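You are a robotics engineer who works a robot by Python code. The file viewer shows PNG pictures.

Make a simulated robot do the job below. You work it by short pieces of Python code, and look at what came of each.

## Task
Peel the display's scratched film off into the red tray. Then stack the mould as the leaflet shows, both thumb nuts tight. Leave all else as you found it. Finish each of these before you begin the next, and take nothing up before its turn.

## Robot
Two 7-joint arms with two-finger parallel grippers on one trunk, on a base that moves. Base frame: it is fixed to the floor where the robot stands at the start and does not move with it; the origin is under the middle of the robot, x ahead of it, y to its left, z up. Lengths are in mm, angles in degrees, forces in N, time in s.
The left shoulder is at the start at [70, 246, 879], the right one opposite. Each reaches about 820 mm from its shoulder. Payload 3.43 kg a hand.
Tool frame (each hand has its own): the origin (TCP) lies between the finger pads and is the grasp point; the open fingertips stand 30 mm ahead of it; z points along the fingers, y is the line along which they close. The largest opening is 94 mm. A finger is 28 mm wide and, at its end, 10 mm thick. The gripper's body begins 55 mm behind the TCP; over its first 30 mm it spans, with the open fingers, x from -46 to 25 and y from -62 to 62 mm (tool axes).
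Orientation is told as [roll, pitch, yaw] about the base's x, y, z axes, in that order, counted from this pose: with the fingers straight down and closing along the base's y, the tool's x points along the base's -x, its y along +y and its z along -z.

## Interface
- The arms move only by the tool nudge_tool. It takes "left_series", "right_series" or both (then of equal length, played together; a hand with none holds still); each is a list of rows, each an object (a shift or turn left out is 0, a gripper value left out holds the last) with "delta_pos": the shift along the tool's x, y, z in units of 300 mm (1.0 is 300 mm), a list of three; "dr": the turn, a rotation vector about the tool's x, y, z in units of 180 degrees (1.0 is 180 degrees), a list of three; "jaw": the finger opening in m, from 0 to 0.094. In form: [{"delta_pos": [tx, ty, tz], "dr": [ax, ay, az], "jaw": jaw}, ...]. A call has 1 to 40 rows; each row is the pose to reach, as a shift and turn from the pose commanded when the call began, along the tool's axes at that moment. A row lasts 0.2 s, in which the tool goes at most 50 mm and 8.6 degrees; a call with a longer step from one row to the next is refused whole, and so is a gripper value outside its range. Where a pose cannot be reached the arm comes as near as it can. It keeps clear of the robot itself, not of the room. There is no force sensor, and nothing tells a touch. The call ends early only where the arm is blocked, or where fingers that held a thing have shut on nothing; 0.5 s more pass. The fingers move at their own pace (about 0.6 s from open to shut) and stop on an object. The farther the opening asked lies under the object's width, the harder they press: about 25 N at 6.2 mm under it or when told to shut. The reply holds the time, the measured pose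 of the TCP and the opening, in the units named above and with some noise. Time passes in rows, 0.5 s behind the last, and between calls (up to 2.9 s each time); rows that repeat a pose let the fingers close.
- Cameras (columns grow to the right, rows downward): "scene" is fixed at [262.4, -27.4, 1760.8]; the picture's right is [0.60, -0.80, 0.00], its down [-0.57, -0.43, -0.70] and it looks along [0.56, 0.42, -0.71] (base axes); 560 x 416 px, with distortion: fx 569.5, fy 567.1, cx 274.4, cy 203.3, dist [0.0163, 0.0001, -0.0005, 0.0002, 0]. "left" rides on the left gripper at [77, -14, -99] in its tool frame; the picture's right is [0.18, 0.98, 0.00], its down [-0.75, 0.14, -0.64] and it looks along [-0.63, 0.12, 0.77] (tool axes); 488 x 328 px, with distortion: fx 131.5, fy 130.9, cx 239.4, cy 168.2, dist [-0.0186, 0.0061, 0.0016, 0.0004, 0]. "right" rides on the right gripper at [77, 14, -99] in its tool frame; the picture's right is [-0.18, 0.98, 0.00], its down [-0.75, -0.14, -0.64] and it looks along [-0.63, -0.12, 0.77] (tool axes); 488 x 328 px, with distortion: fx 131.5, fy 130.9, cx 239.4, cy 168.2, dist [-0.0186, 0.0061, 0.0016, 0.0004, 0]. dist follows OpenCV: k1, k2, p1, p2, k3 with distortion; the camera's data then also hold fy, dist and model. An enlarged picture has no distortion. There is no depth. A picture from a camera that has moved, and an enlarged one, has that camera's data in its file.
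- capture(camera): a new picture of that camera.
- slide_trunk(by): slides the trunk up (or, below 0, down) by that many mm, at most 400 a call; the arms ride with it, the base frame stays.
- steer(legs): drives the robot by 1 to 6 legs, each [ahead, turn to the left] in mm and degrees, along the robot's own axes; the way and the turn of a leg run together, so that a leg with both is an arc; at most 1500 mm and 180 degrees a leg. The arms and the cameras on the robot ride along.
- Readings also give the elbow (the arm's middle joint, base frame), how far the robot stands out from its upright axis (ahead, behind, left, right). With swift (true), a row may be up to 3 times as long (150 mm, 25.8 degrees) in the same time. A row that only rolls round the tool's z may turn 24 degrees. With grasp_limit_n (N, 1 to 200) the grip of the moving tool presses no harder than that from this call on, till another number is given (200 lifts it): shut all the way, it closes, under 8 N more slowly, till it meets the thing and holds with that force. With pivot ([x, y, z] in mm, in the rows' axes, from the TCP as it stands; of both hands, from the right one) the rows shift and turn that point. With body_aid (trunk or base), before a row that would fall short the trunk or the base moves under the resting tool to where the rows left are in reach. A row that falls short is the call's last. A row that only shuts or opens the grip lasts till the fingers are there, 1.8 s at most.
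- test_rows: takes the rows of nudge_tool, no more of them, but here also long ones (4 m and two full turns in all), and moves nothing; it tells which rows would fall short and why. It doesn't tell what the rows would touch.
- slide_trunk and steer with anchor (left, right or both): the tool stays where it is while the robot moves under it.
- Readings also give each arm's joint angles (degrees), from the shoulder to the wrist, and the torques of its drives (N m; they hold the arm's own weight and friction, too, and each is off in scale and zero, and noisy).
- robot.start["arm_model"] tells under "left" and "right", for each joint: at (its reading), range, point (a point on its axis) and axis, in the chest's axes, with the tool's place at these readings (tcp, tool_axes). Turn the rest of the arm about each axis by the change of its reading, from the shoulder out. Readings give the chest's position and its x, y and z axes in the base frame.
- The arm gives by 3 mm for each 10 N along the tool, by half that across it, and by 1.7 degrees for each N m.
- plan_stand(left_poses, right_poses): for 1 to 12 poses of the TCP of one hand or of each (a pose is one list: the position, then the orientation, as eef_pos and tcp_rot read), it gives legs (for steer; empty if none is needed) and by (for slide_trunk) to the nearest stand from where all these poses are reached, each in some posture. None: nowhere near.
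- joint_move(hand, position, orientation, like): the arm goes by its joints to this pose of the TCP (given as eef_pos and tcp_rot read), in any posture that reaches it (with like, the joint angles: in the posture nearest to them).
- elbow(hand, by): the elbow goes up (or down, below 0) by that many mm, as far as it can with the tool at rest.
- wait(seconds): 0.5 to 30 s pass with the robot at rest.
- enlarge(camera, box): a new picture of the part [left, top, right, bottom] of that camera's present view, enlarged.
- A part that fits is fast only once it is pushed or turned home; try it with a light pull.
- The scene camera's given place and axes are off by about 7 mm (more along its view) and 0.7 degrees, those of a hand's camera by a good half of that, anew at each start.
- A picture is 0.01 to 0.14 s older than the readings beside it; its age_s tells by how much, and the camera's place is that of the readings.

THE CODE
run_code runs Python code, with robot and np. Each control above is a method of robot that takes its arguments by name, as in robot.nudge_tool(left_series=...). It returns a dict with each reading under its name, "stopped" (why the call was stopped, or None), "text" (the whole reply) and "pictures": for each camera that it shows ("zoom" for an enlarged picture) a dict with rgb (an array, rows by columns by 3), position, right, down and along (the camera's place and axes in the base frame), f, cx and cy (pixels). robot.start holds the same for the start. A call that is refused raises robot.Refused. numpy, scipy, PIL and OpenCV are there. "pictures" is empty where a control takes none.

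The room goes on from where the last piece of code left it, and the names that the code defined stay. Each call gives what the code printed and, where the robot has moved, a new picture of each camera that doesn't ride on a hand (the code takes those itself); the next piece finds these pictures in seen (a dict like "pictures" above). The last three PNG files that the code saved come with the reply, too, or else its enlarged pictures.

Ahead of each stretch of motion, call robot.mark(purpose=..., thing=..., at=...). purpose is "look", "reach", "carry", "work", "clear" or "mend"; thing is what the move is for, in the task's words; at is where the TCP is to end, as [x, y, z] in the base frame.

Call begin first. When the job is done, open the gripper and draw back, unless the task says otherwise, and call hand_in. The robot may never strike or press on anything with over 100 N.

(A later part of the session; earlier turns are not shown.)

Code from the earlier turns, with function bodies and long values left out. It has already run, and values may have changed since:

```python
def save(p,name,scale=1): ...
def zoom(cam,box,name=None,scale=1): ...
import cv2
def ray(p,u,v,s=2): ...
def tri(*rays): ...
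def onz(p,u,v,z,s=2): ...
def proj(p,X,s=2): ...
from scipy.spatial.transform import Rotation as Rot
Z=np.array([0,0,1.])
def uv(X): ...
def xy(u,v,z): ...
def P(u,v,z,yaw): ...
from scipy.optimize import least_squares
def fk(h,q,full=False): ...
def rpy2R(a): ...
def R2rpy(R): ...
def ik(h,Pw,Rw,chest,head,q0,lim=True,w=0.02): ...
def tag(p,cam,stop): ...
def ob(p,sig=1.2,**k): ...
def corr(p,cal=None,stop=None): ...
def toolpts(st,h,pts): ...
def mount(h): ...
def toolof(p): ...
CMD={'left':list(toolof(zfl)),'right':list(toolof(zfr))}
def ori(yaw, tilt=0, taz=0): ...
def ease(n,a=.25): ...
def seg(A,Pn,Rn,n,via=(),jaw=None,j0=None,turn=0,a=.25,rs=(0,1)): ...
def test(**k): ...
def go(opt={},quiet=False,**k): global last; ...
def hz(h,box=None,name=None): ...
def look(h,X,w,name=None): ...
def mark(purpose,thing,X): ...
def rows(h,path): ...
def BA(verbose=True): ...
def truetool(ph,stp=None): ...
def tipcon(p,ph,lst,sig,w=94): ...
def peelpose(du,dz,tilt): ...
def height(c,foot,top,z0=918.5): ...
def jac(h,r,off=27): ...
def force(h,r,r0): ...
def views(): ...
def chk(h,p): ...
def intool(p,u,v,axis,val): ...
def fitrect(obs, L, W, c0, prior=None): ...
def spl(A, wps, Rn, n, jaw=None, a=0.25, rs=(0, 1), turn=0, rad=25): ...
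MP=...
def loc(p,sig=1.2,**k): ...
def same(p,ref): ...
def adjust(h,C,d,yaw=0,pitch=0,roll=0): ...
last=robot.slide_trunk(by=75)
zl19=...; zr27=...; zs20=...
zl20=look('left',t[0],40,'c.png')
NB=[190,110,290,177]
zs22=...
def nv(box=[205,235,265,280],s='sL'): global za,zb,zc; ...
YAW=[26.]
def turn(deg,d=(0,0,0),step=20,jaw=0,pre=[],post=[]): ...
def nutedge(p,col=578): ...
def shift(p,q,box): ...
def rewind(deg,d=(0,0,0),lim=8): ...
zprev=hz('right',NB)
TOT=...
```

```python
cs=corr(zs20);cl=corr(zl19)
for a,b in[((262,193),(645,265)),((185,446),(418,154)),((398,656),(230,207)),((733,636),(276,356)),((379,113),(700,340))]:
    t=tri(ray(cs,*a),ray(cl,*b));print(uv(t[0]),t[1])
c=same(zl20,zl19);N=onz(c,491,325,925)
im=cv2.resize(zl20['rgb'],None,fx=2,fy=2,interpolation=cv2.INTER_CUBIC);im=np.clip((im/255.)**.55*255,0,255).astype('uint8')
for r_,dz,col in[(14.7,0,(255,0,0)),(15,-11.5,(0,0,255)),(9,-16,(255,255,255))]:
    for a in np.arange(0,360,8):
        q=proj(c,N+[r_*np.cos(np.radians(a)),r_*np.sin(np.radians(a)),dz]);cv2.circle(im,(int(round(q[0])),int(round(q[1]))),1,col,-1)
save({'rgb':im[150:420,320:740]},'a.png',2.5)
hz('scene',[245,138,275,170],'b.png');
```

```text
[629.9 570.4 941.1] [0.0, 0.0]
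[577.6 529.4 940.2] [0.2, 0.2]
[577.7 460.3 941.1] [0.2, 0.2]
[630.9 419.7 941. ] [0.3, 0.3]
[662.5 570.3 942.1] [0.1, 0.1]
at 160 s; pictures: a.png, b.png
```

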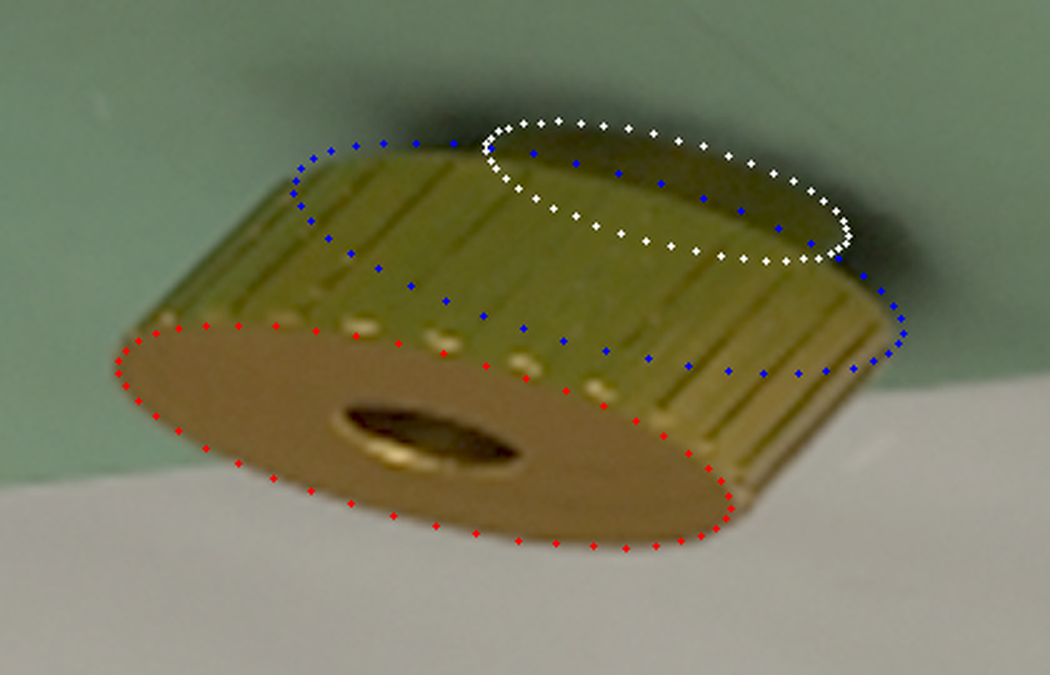

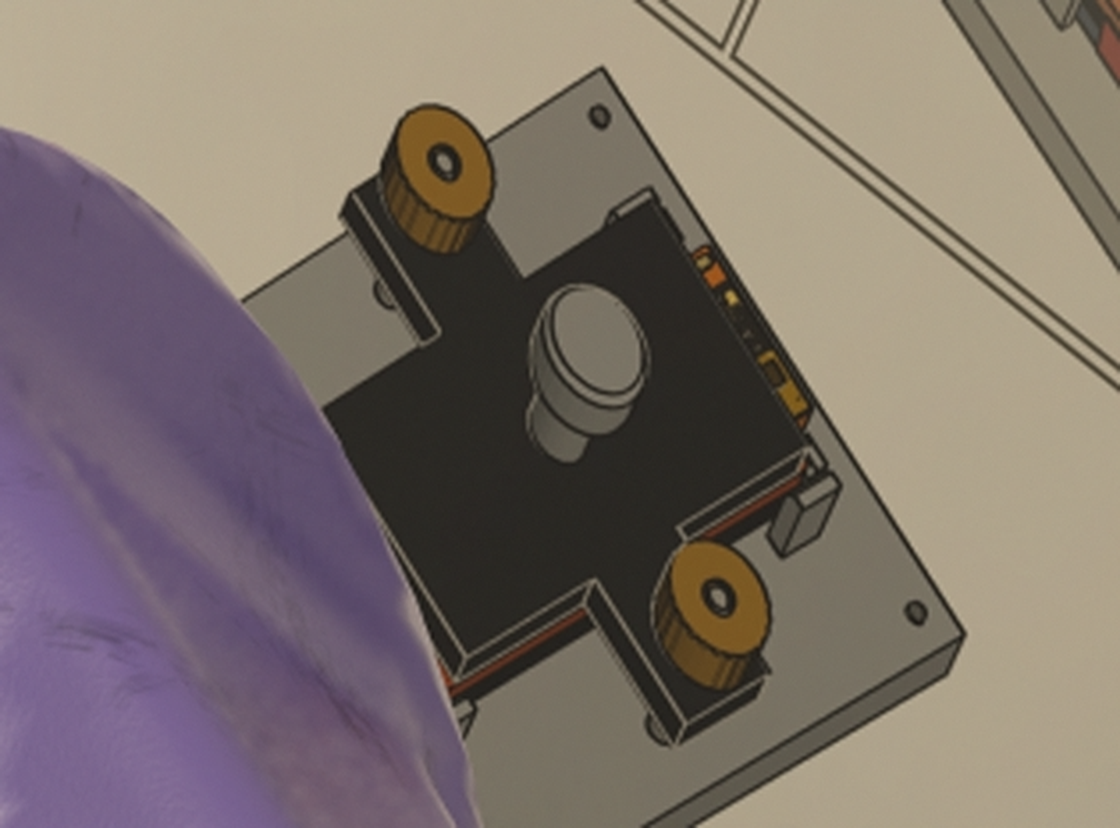

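```python
rewind(328,(0,0,-0.1))
zprev=hz('right',NB)
for a in(60,60,50,50,50,58):
    turn(a,(0,0,-0.15),step=18);TOT+=a
    zq=hz('scene',[205,235,265,280]);s1=shift(zs22,zq,(200,640,560,828));s2=shift(zs22,zq,(780,560,1060,828));print(TOT,nutedge(zq,590),s1,s2)
    if last['right_joint torques'][6]>.22 or np.linalg.norm(s2)>3 or last['stopped']: break
nv();save(zprev,'b.png',2)
```

```text
right t 165.0 cmd [648.5 559.6 971.6] read [647.2 558.6 972.9] [0.2, 0.0, 14.6] w 29.5 
  q [115.3, 0.5, 71.4, 63.8, 88.0, 104.1, -164.1] 
  tq [18.13, 2.56, 6.54, -5.67, 0.08, -0.03, 0.17] el [ 530.9  242.1 1169.4]
right t 166.4 cmd [648.5 559.6 971.4] read [647.3 559.7 973.5] [0.0, 0.0, -45.2] w 29.6 
  q [115.0, 0.8, 72.1, 64.0, 87.0, 104.6, -104.0] 
  tq [18.7, 2.67, 6.93, -5.06, 0.33, 0.42, 0.12] el [ 534.8  243.1 1169.9]
yaw cmd -45.30000000000001 force [ 1.66  1.93 -2.05]
1372 -6.0 [-0.64 -0.35] [-0.65 -0.14]
right t 167.8 cmd [648.5 559.6 971.3] read [647.6 559.7 973.3] [-0.1, 0.0, -105.6] w 29.6 
  q [115.1, 0.5, 71.6, 63.6, 87.7, 104.4, -43.9] 
  tq [19.13, 4.55, 6.16, -5.71, -0.36, -0.24, 0.12] el [ 532.4  239.8 1168.4]
yaw cmd -105.3 force [-1.97  1.11 -1.32]
1432 274.2066326530612 [-0.14 -0.59] [-0.44  0.27]
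right t 169.2 cmd [648.5 559.6 971.1] read [647.7 559.7 973.1] [0.0, 0.0, -155.4] w 29.6 
  q [114.8, 0.9, 72.3, 63.9, 86.8, 104.7, 6.0] 
  tq [19.24, 4.07, 6.28, -5.73, -0.26, 0.41, 0.17] el [ 533.   240.8 1169.8]
yaw cmd -155.3 force [-0.42  4.13 -2.85]
1482 275.12729026036646 [ 0.03 -0.48] [-0.46  0.2 ]
right t 170.5 cmd [648.5 559.6 971. ] read [647.7 559.6 973. ] [-0.1, 0.0, 154.6] w 29.6 
  q [115.2, 0.7, 71.8, 63.9, 87.5, 104.4, 55.9] 
  tq [19.41, 3.74, 7.58, -4.86, 0.22, 0.22, 0.13] el [ 536.3  242.3 1168.1]
yaw cmd 154.7 force [ 1.15  1.21 -3.18]
1532 -6.0 [-0.25 -0.18] [-1.21 -0.31]
right t 171.9 cmd [648.5 559.6 970.8] read [646.8 558.4 972.1] [-0.1, -0.1, 104.9] w 29.6 
  q [114.7, 0.7, 72.5, 63.7, 86.5, 104.9, 105.7] 
  tq [19.82, 3.34, 7.52, -5.91, 0.01, -0.21, 0.14] el [ 535.5  242.  1170.2]
yaw cmd 104.69999999999999 force [-0.56 -0.47 -3.64]
1582 -6.0 [-1.27  0.38] [-3.28 -2.82]
at 172 s; pictures: scene, a.png, c.png, b.png
```

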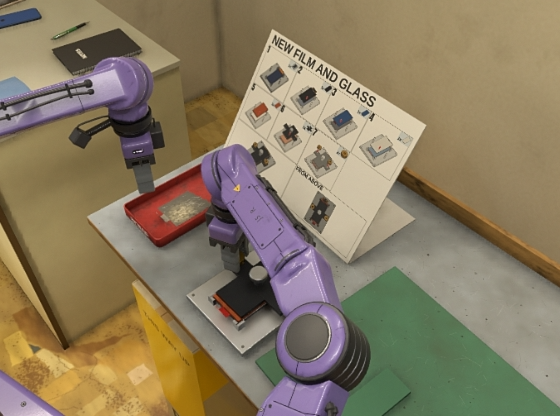

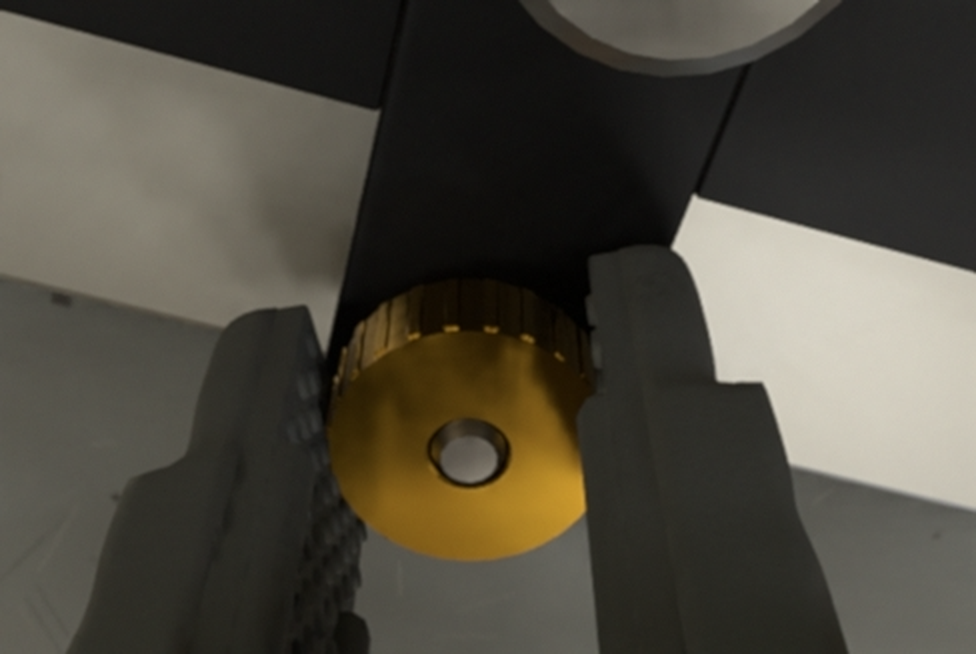

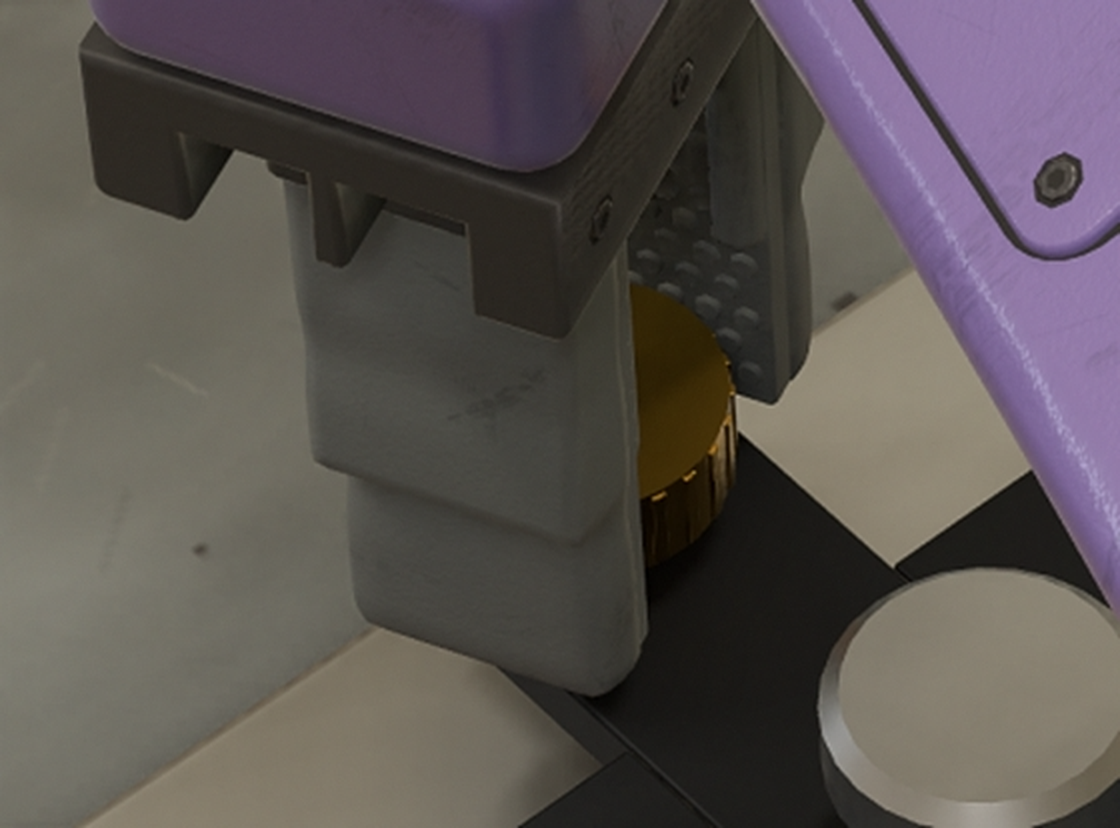

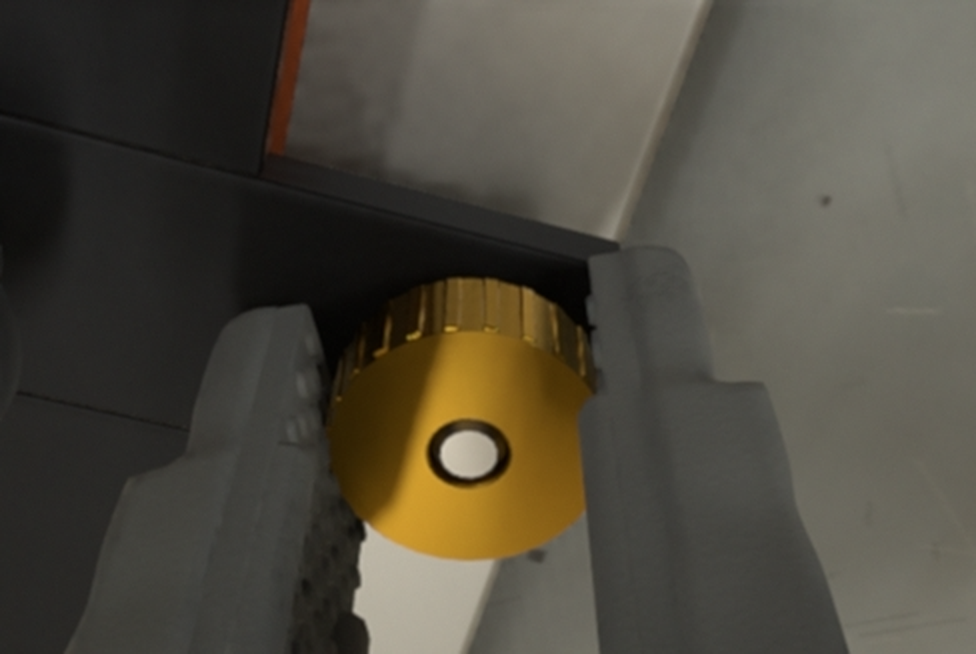

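```python
turn(-55,(0,0,0.1),step=18);TOT-=55
zq=hz('scene',[205,235,265,280]);print(TOT,shift(zs22,zq,(780,560,1060,828)))
XL=CMD['right'][0].copy();R=CMD['right'][1]
mark('clear',"the first thumb nut",XL+45*Z)
go(right=[(XL,R,44)])
Xp=xy(802.6,-48,985);Rn=ori(-85)
print(YAW, Rot.from_matrix(R.T@Rn).as_rotvec(degrees=True))
p=spl(CMD['right'],[XL+52*Z,np.r_[Xp[:2],1015],Xp],Rn,22,a=.3,rad=[22,40],rs=(.04,1),jaw=44);chk('right',p)
r=test(right=p)
if 'fall short' not in r['text']:
    mark('reach',"the second thumb nut",Xp-44*Z)
    go(right=p)
    zr32=hz('right',[150,70,330,191],'a.png')
    zs23=hz('scene',[195,240,325,337],'b.png')
    zl23=look('left',xy(646,496,935),150,'c.png')
    zL1=hz('scene',[205,235,265,280]);print(nutedge(zL1,578),shift(zs22,zL1,(780,560,1060,828)))
    RB=[245,262,305,317];zR0=hz('scene',RB)
```

```text
right t 173.2 cmd [648.5 559.6 970.9] read [646.9 558.5 972.3] [0.0, -0.1, 159.9] w 29.6 
  q [114.8, 0.6, 72.1, 63.5, 87.0, 104.9, 50.4] 
  tq [19.8, 2.95, 7.87, -5.76, -0.12, -0.18, 0.05] el [ 534.6  241.5 1166.4]
yaw cmd 159.7 force [-0.66 -0.4  -3.85]
1527 [-0.32 -0.65]
right t 173.8 cmd [648.5 559.6 970.9] read [649.  558.4 974. ] [0.0, -0.1, 160.0] w 43.6 
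  q [114.9, 0.5, 72.1, 63.3, 87.0, 105.0, 50.2] 
  tq [18.46, 2.21, 6.77, -4.79, 0.08, -0.04, 0.11] el [ 534.6  241.5 1166.4]
[-189.0] [  -0.   -0. -104.]
right max step 44.9 7.0
every row is in reach
right t 178.6 cmd [802.6 -48.  985. ] read [801.7 -49.4 985.9] [0.0, 0.2, -96.4] w 43.6 
  q [139.2, 62.9, 36.6, 62.9, 74.2, 113.4, -125.0] 
  tq [13.52, -10.07, 7.13, -3.51, 0.17, -0.08, 0.1] el [ 464.9  -64.4 1150.6]
276.40891010342085 [-0.85 -0.24]
at 179 s; pictures: scene, a.png, b.png, c.png
```

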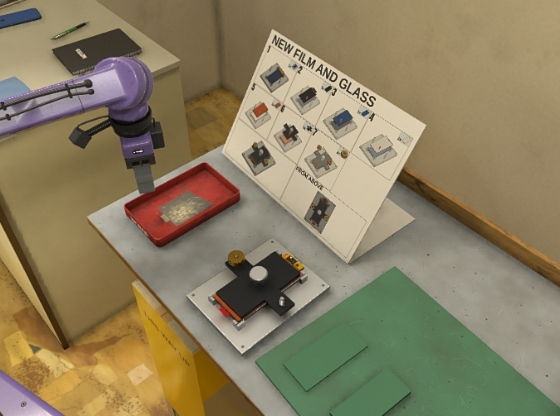

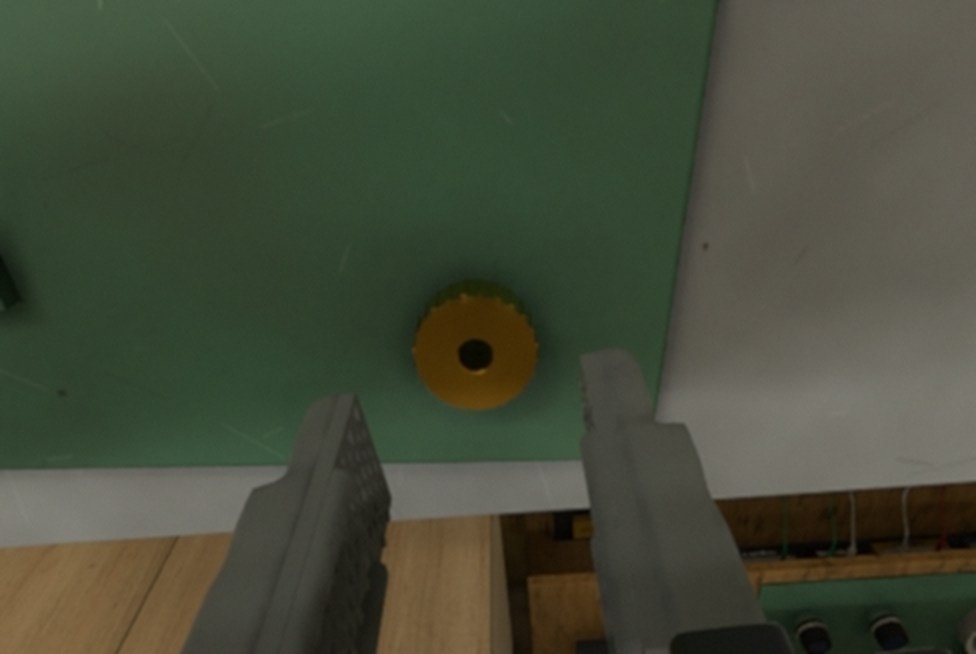

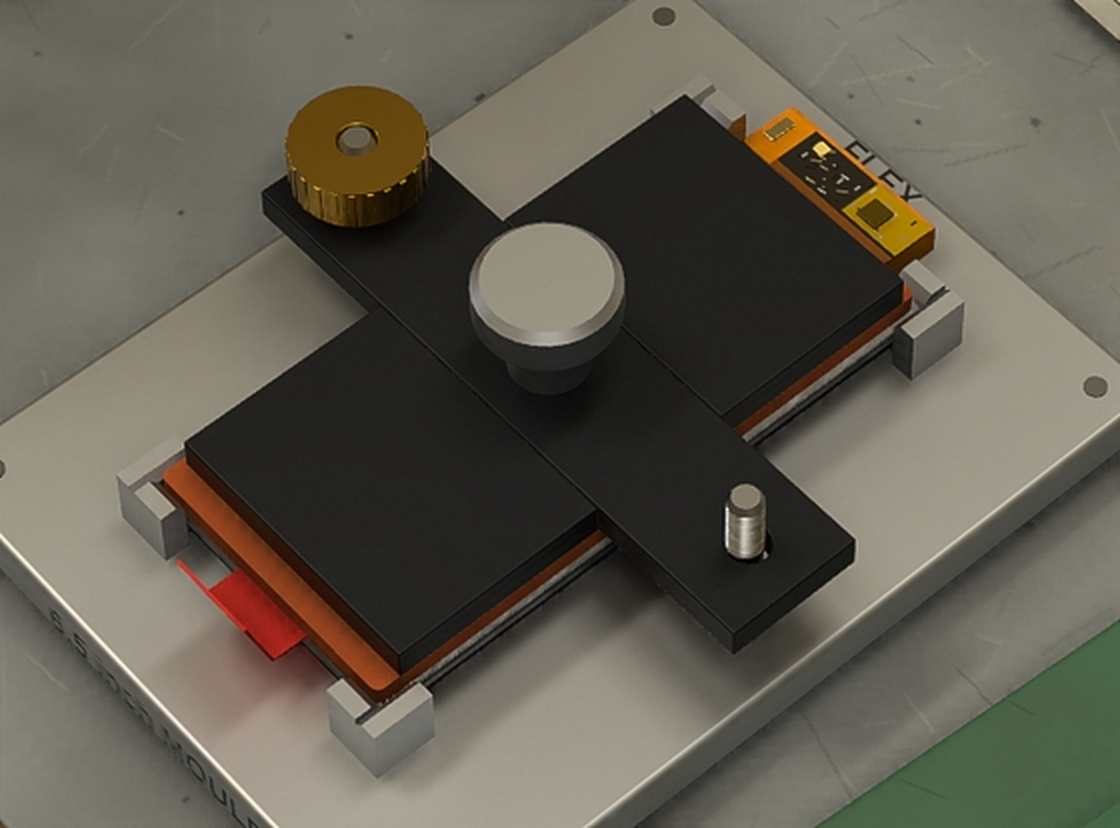

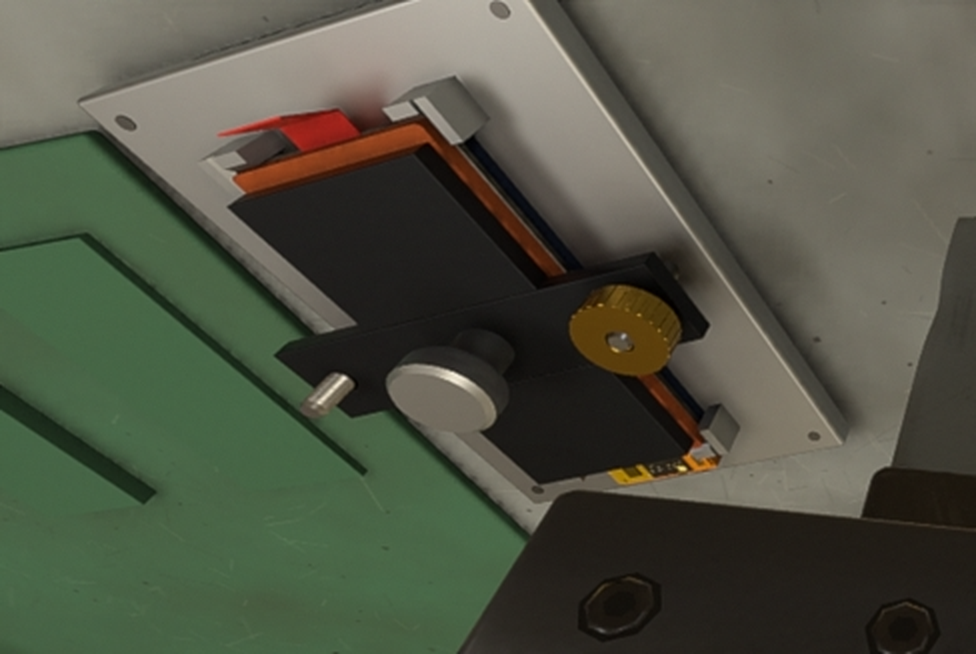

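```python
n1=intool(zr27,486,368,2,60.3);n2=intool(zr32,476,356,2,60.3);print(n1,n2)
d=n2-n1+[-1.0,1.5,44.3];print(d)
Xg=CMD['right'][0]+Rn@d
mark('reach',"the second thumb nut",Xg)
go(dict(grasp_limit_n=200),right=seg(CMD['right'],Xg,Rn,6,jaw=44,a=.4)+[(Xg,Rn,44),(Xg,Rn,0)])
Xh=xy(648.4,436.5,989);Rh=ori(20)
p=spl(CMD['right'],[Xg+52*Z,Xh+16*Z,Xh],Rh,22,jaw=0,a=.35,rad=[40,20],rs=(.06,.97));chk('right',p)
r=test(right=p)
if 'fall short' not in r['text'] and 25<last['right_gripper_width']<32:
    mark('carry',"the second thumb nut, onto the right stud",Xh-12*Z)
    go(right=p)
    zr33=hz('right',NB,'a.png')
    zr34=hz('right',[150,0,450,202],'b.png')
    zs24=hz('scene',RB,'c.png')
    print({n:proj(corr(zr34),MP[n]).round(1) for n in('NL','NR','FL','FR','sL')})
    print([proj(corr(zs24),MP['sR']+dz*Z) for dz in(-13,0,18)])
```

```text
[-1.8  1.5 60.3] [ 1.8 -0.3 60.3]
[ 2.6 -0.3 44.3]
right t 180.8 cmd [802.1 -45.4 940.7] read [803.  -46.7 942.7] [0.0, 0.2, -96.5] w 29.3 
  q [134.9, 65.6, 37.9, 66.3, 75.6, 106.9, -120.0] 
  tq [13.55, -10.71, 7.71, -4.09, 0.19, 0.09, 0.05] el [ 466.6  -71.3 1134. ]
right max step 39.0 8.1
every row is in reach
right t 185.6 cmd [648.4 436.5 989. ] read [648.4 435.9 991.8] [-0.1, -0.2, 8.6] w 29.3 
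  q [127.0, 23.1, 64.5, 90.5, 93.5, 98.7, -156.2] 
  tq [16.38, 1.37, 7.64, -5.41, 0.07, -0.01, 0.14] el [ 530.6  122.4 1207.4]
{'NL': array([756.8, 213.1]), 'NR': array([319.6, 108. ]), 'FL': array([483.7, 608.6]), 'FR': array([254.3, 580.3]), 'sL': array([609.9, 524.2])}
[array([662.43, 613.08]), array([663.81, 547.12]), array([665.78, 453.68])]
at 186 s; pictures: scene, a.png, b.png, c.png
```

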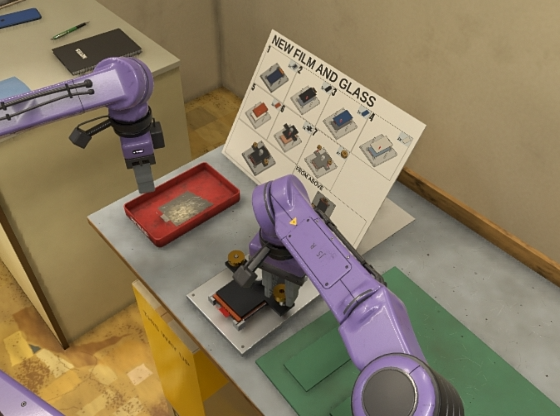

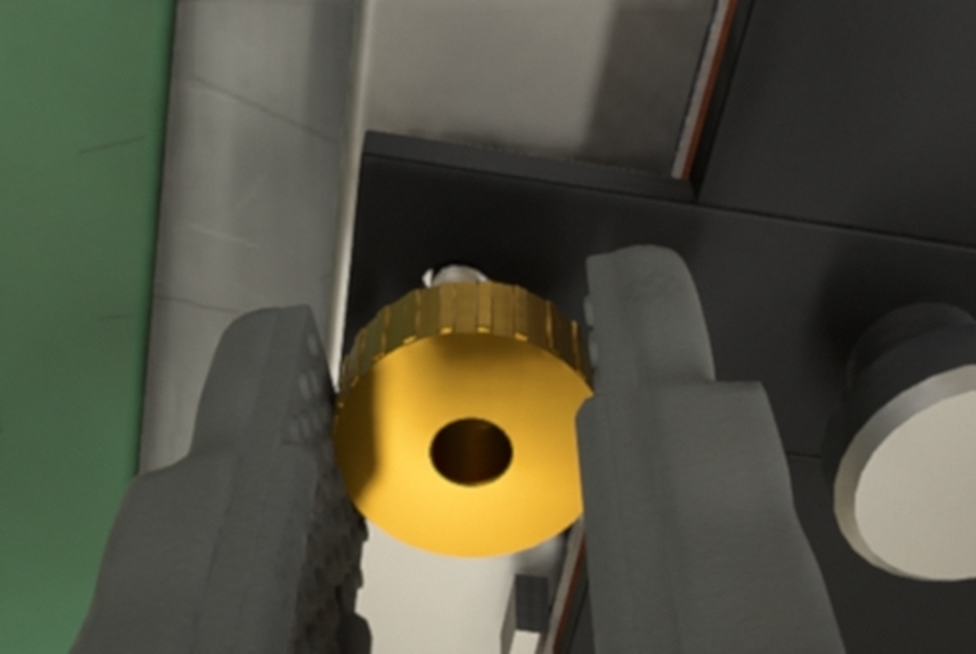

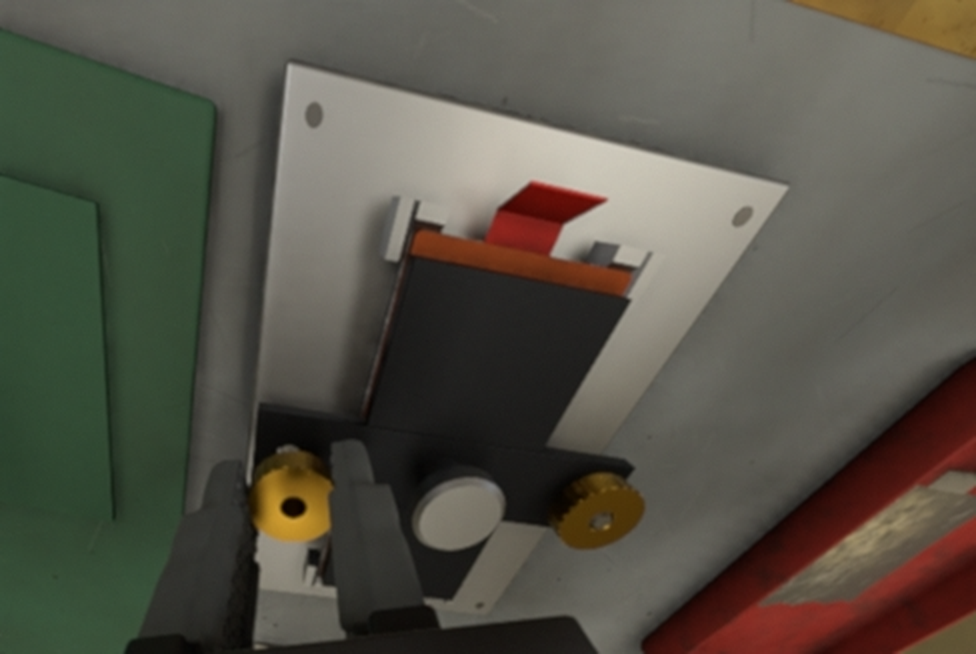

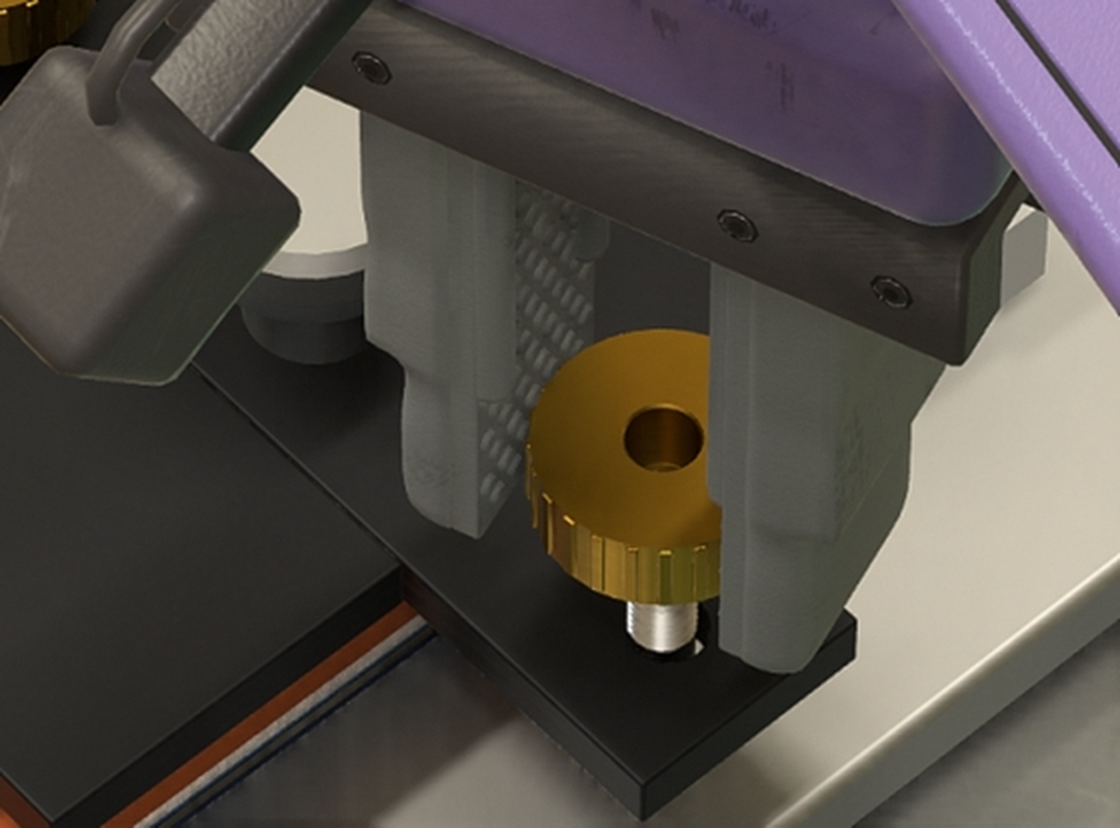

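```python
c=loc(zr34,NL=(742.5,216.5),NR=(314,115),sL=(603,522),FL=(480,605.5))
X,R=truetool(zr34)
for z in(15,16): print(intool(zr33,471,452.5,2,z),uv(X+R@intool(zr33,471,452.5,2,z)),uv(onz(corr(zs24),664,438,X[2]-z)))
print(uv(MP['sR']));save(zR0,'a.png',2)
zl24=look('left',MP['sR']+8*Z,50,'b.png');print([proj(same(zl24,zl19),MP['sR']+dz*Z) for dz in(0,18,20)])
```

```text
R71 [ 1.03  0.62 -2.24  0.02  0.08  0.11] res [ 1.1  0.1  0.2 -0.5 -0.8  0.4 -0.1  1.1] tool [646.8 435.1 992. ] [-0.07 -0.13  8.54] cmd [648.4 436.5 989. ] [0.  0.  8.7]
[ 0.1  0.8 15. ] [646.4 435.9 977. ] [647.3 434.9 977. ]
[-0.6  0.7 16. ] [647.1 436.  976. ] [647.8 435.4 976. ]
[646.9 434.  957.4]
[array([544.48, 293.21]), array([428.6 , 408.45]), array([415.02, 421.95])]
at 186 s; pictures: a.png, b.png
```

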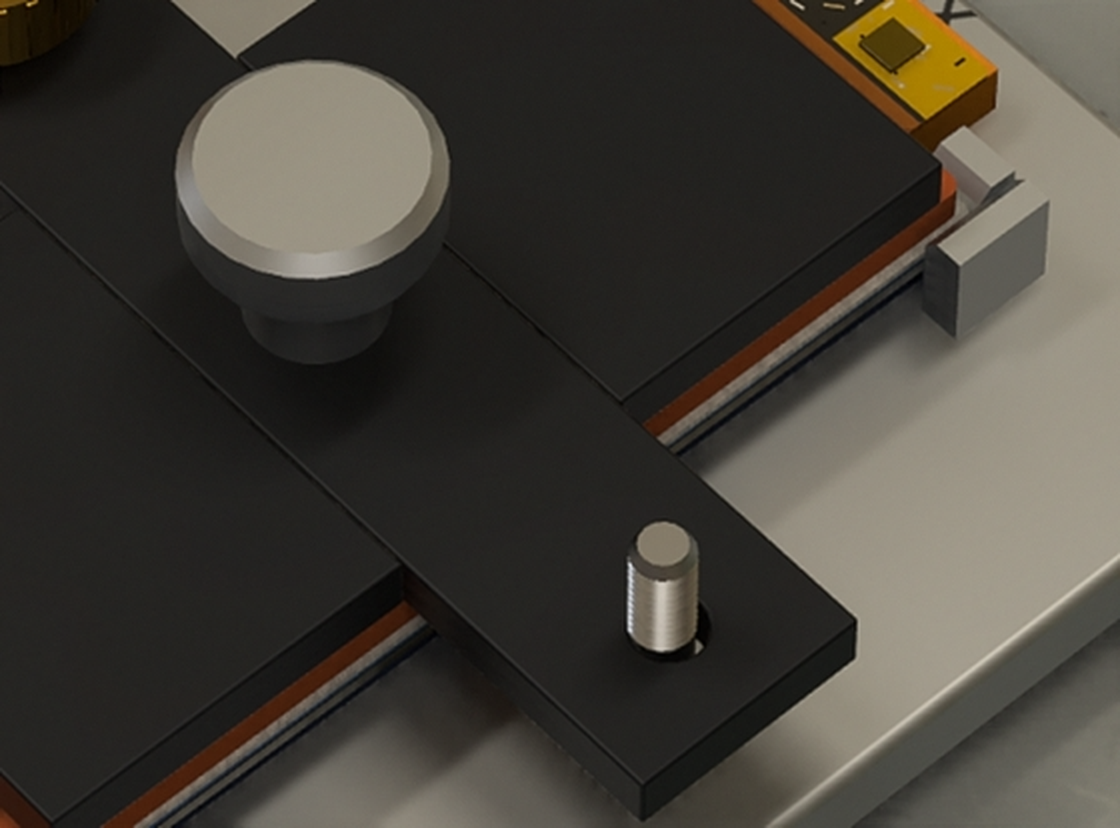

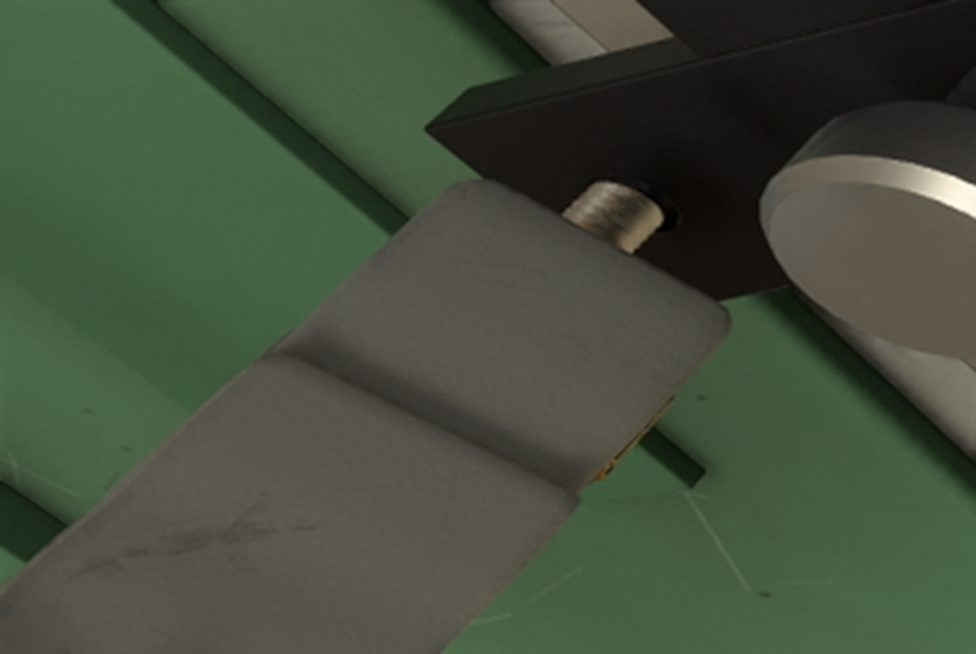

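```python
r0=last
X=CMD['right'][0]+xy(0.1,-0.95,-15.8);R=ori(30);YAW[0]=30.
mark('carry',"the second thumb nut, onto the right stud",X)
go(right=seg(CMD['right'],X,R,8,via=[X+14*Z,X+9*Z],jaw=0,a=.35))
print(force('right',last,r0))
nv(RB,'sR');print(nutedge(zc,664))
```

```text
right t 187.4 cmd [648.5 435.6 973.2] read [647.9 433.2 978.6] [0.0, -0.2, 18.7] w 29.3 
  q [125.6, 23.6, 64.3, 91.5, 92.9, 97.2, -165.0] 
  tq [13.89, -0.36, 5.67, -5.1, -0.03, -0.34, 0.04] el [ 535.3  119.  1204. ]
[-1.15 -1.55  6.41]
403.73809523809524
at 189 s; pictures: scene, a.png, b.png, c.png
```

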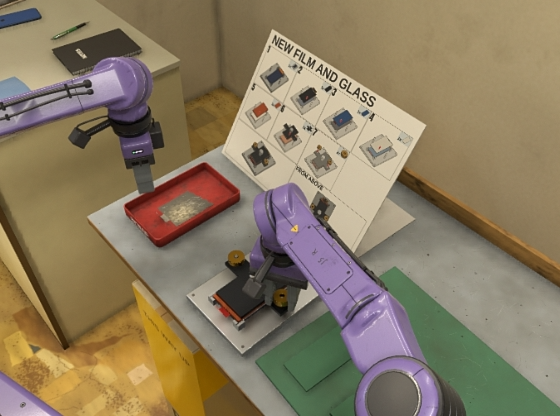

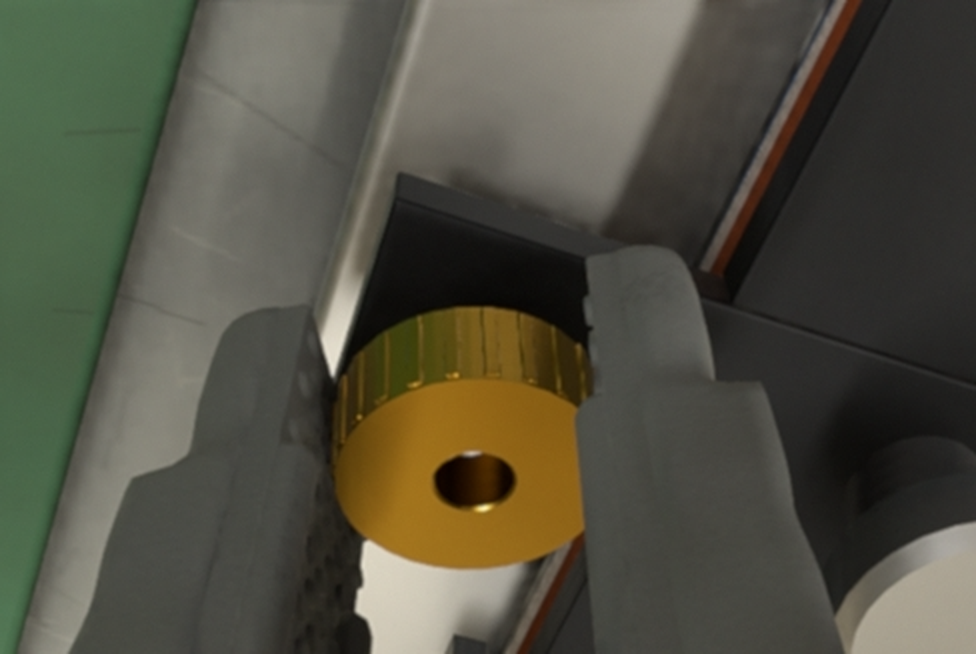

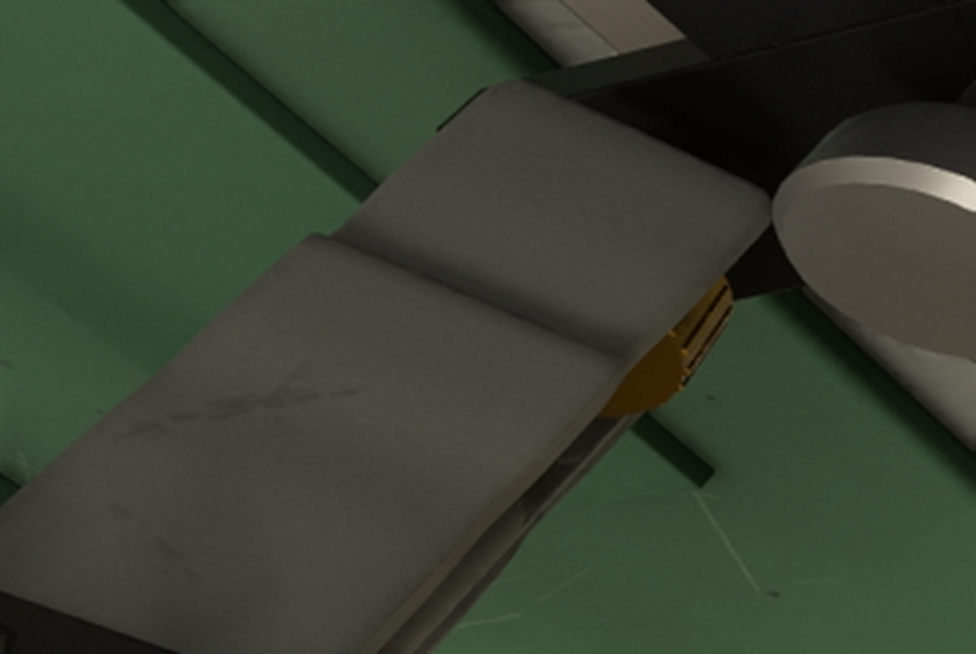

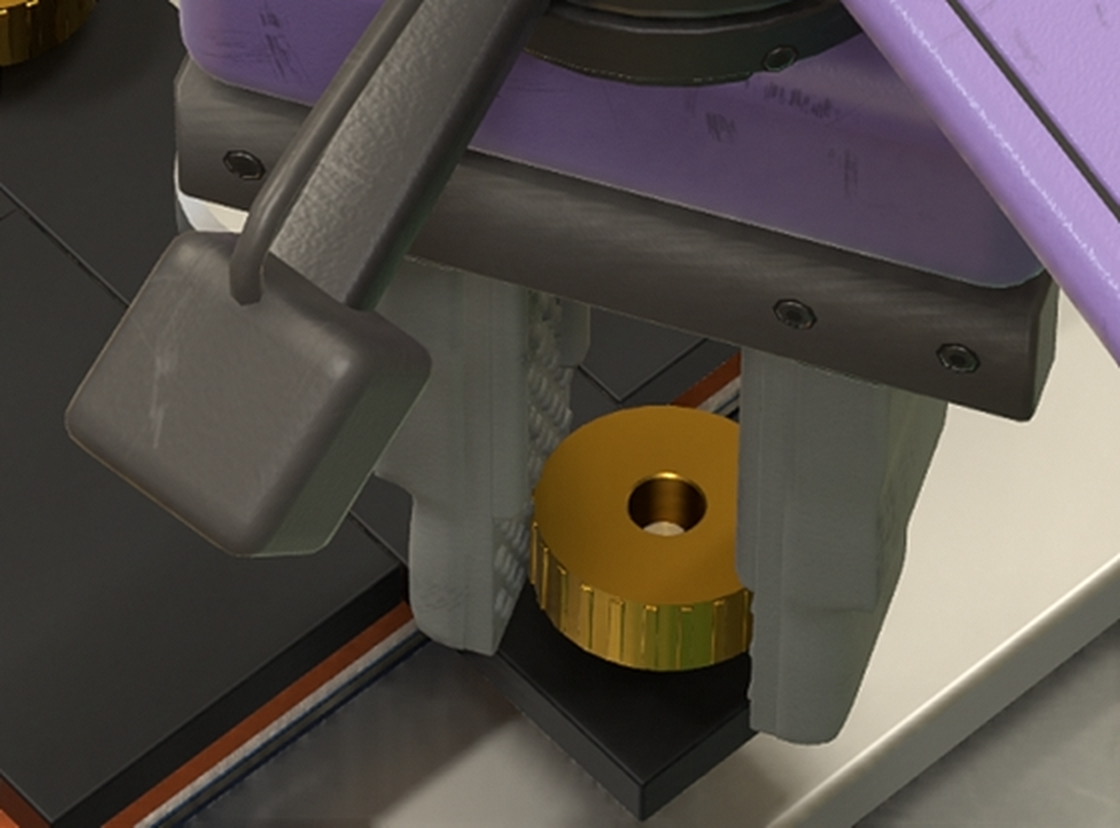

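```python
zr35=hz('right',[150,0,450,202],'a.png')
print({n:proj(corr(zr35),MP[n]).round(1) for n in('NL','NR','FL','FR','sL')})
zr36=hz('right',[215,135,270,172],'b.png')
zs25=hz('scene',[267,284,297,307],'c.png')
```

```text
{'NL': array([755.5, 321.2]), 'NR': array([383.9, 127.4]), 'FL': array([446.4, 644.2]), 'FR': array([224.6, 591.3]), 'sL': array([586.7, 586. ])}
at 189 s; pictures: a.png, b.png, c.png
```

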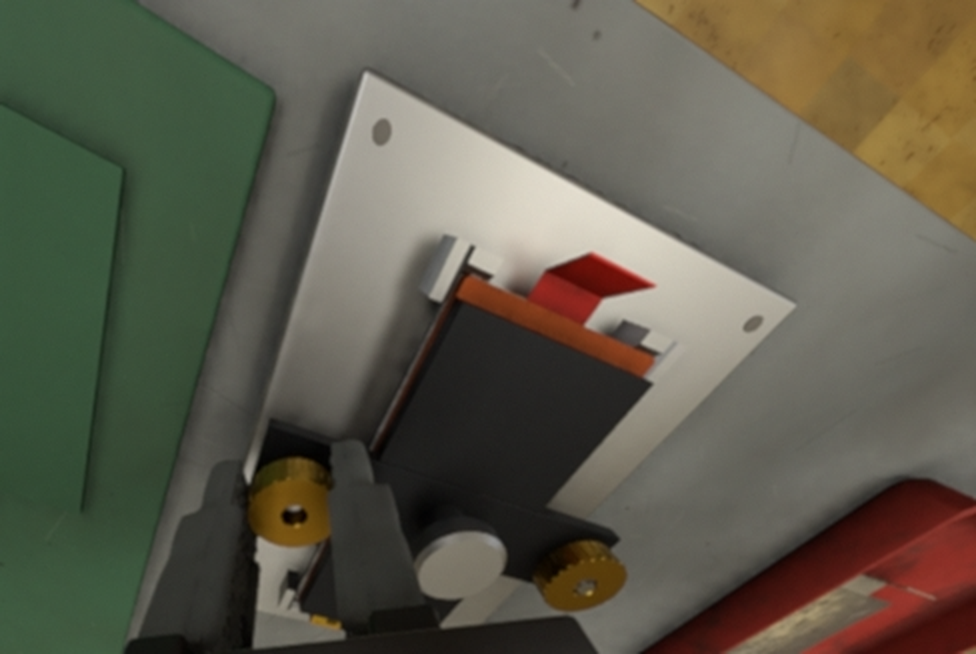

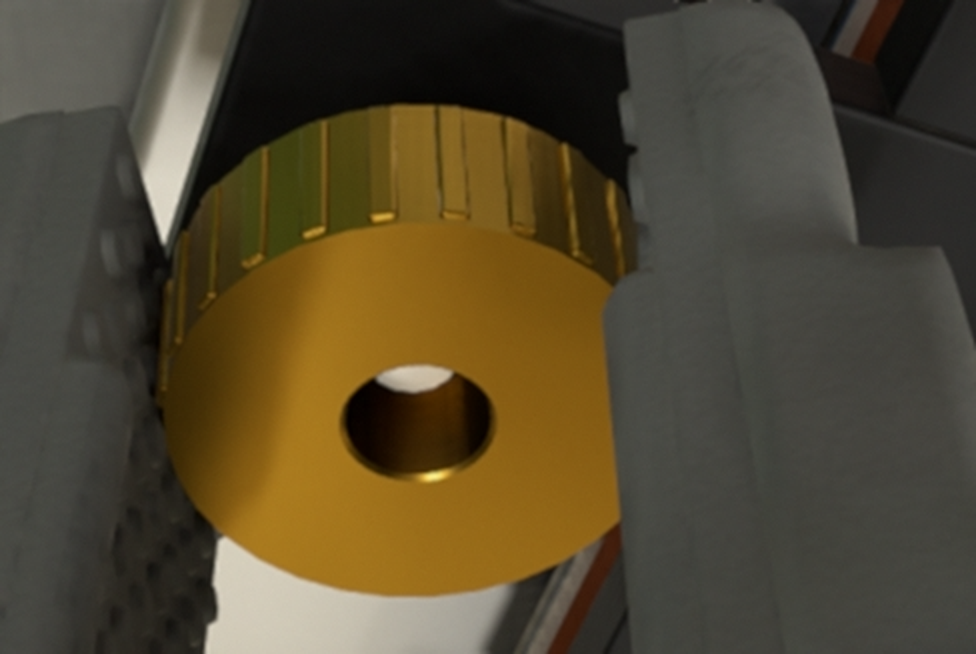

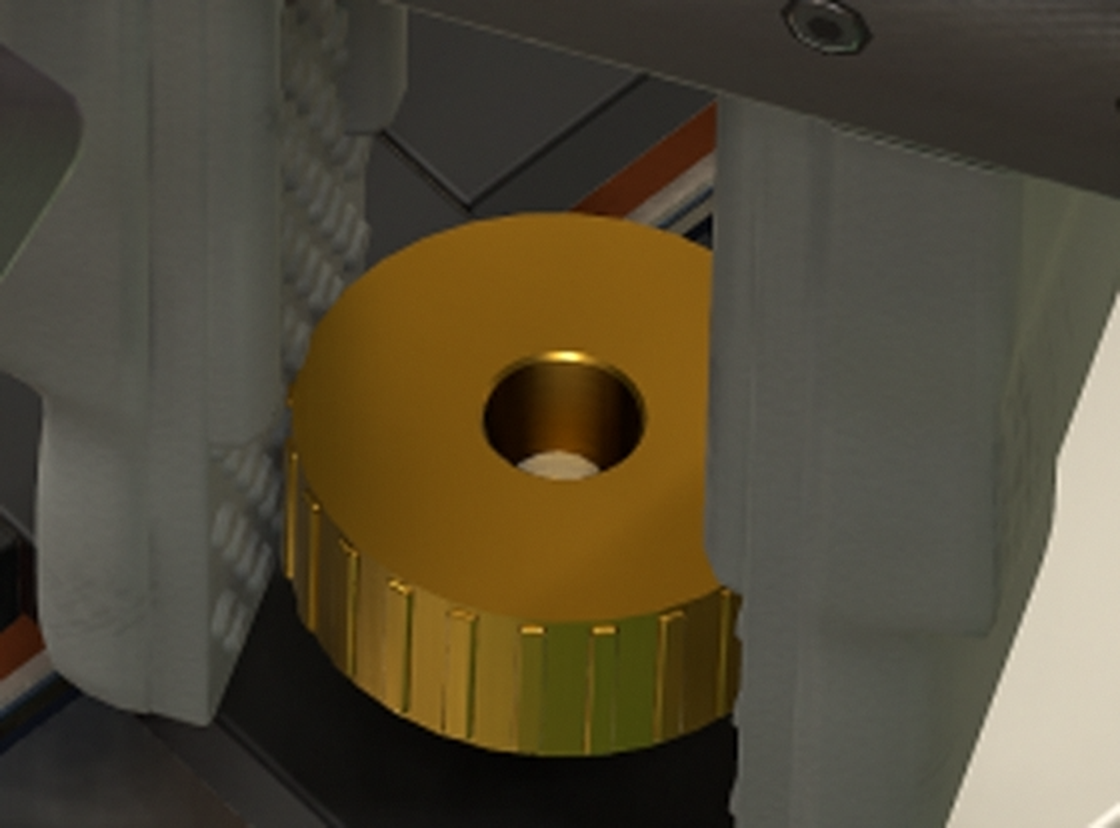

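```python
c=loc(zr35,NL=(753,323.5),NR=(382,132),sL=(584.5,588))
X,R=truetool(zr35);SR=xy(647.1,434.3,957.4);print('stud top in tool',R.T@(SR-X))
def fitnut(views,x0):
    an=np.radians(np.arange(0,360,1.))
    def f(x):
        Rn_=R@Rot.from_euler('xy',x[3:5],degrees=True).as_matrix();C=X+R@x[:3];o=[]
        for c,cen,top,bot,side in views:
            ring=lambda r_,dz:np.array([proj(c,C+Rn_@[r_*np.cos(a),r_*np.sin(a),dz]) for a in an])
            t=ring(x[5],0);b=ring(x[5]+.3,x[6]);o+=list(proj(c,C)-cen)+[t[:,1].min()-top,t[:,1].max()-bot,(b[:,1].min() if side<top else b[:,1].max())-side]
        return np.r_[o,x[3]/.5,(x[5]-14.7)/.1,(x[6]-11)/.2]
    s=least_squares(f,x0,diff_step=None);print(s.x,s.fun.round(1));return s.x
fitnut([(corr(zr36),(418,423),222,596,103),(corr(zs25),(565,415),213,622,756)],[-2,.5,14,0,10,14.7,11])
print(intool(zr36,415,393,2,(R.T@(SR-X))[2]))
```

```text
R72 [ 0.36 -0.6  -0.42  0.03  0.01  0.  ] res [-0.2  0.3  0.1 -0.3  0.4 -0.4] tool [645.7 433.  978.3] [ 0.12  0.06 18.53] cmd [648.5 435.6 973.2] [ 0.   0.  18.7]
stud top in tool [-1.88  0.44 20.92]
[-3.09  0.43 14.77  0.39  5.2  14.66 11.04] [-0.9 -0.9 -0.6 -1.6 -0.   0.4 -0.9 -1.5 -0.5 -0.1  0.8 -0.4  0.2]
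[-5.3 -0.2 20.9]
at 189 s; pictures: none, as the robot has not moved
```

```python
zr36=hz('right',[215,135,270,172],'b.png')
zs25=hz('scene',[267,284,297,307],'c.png')
```

```text
at 189 s; pictures: b.png, c.png
```

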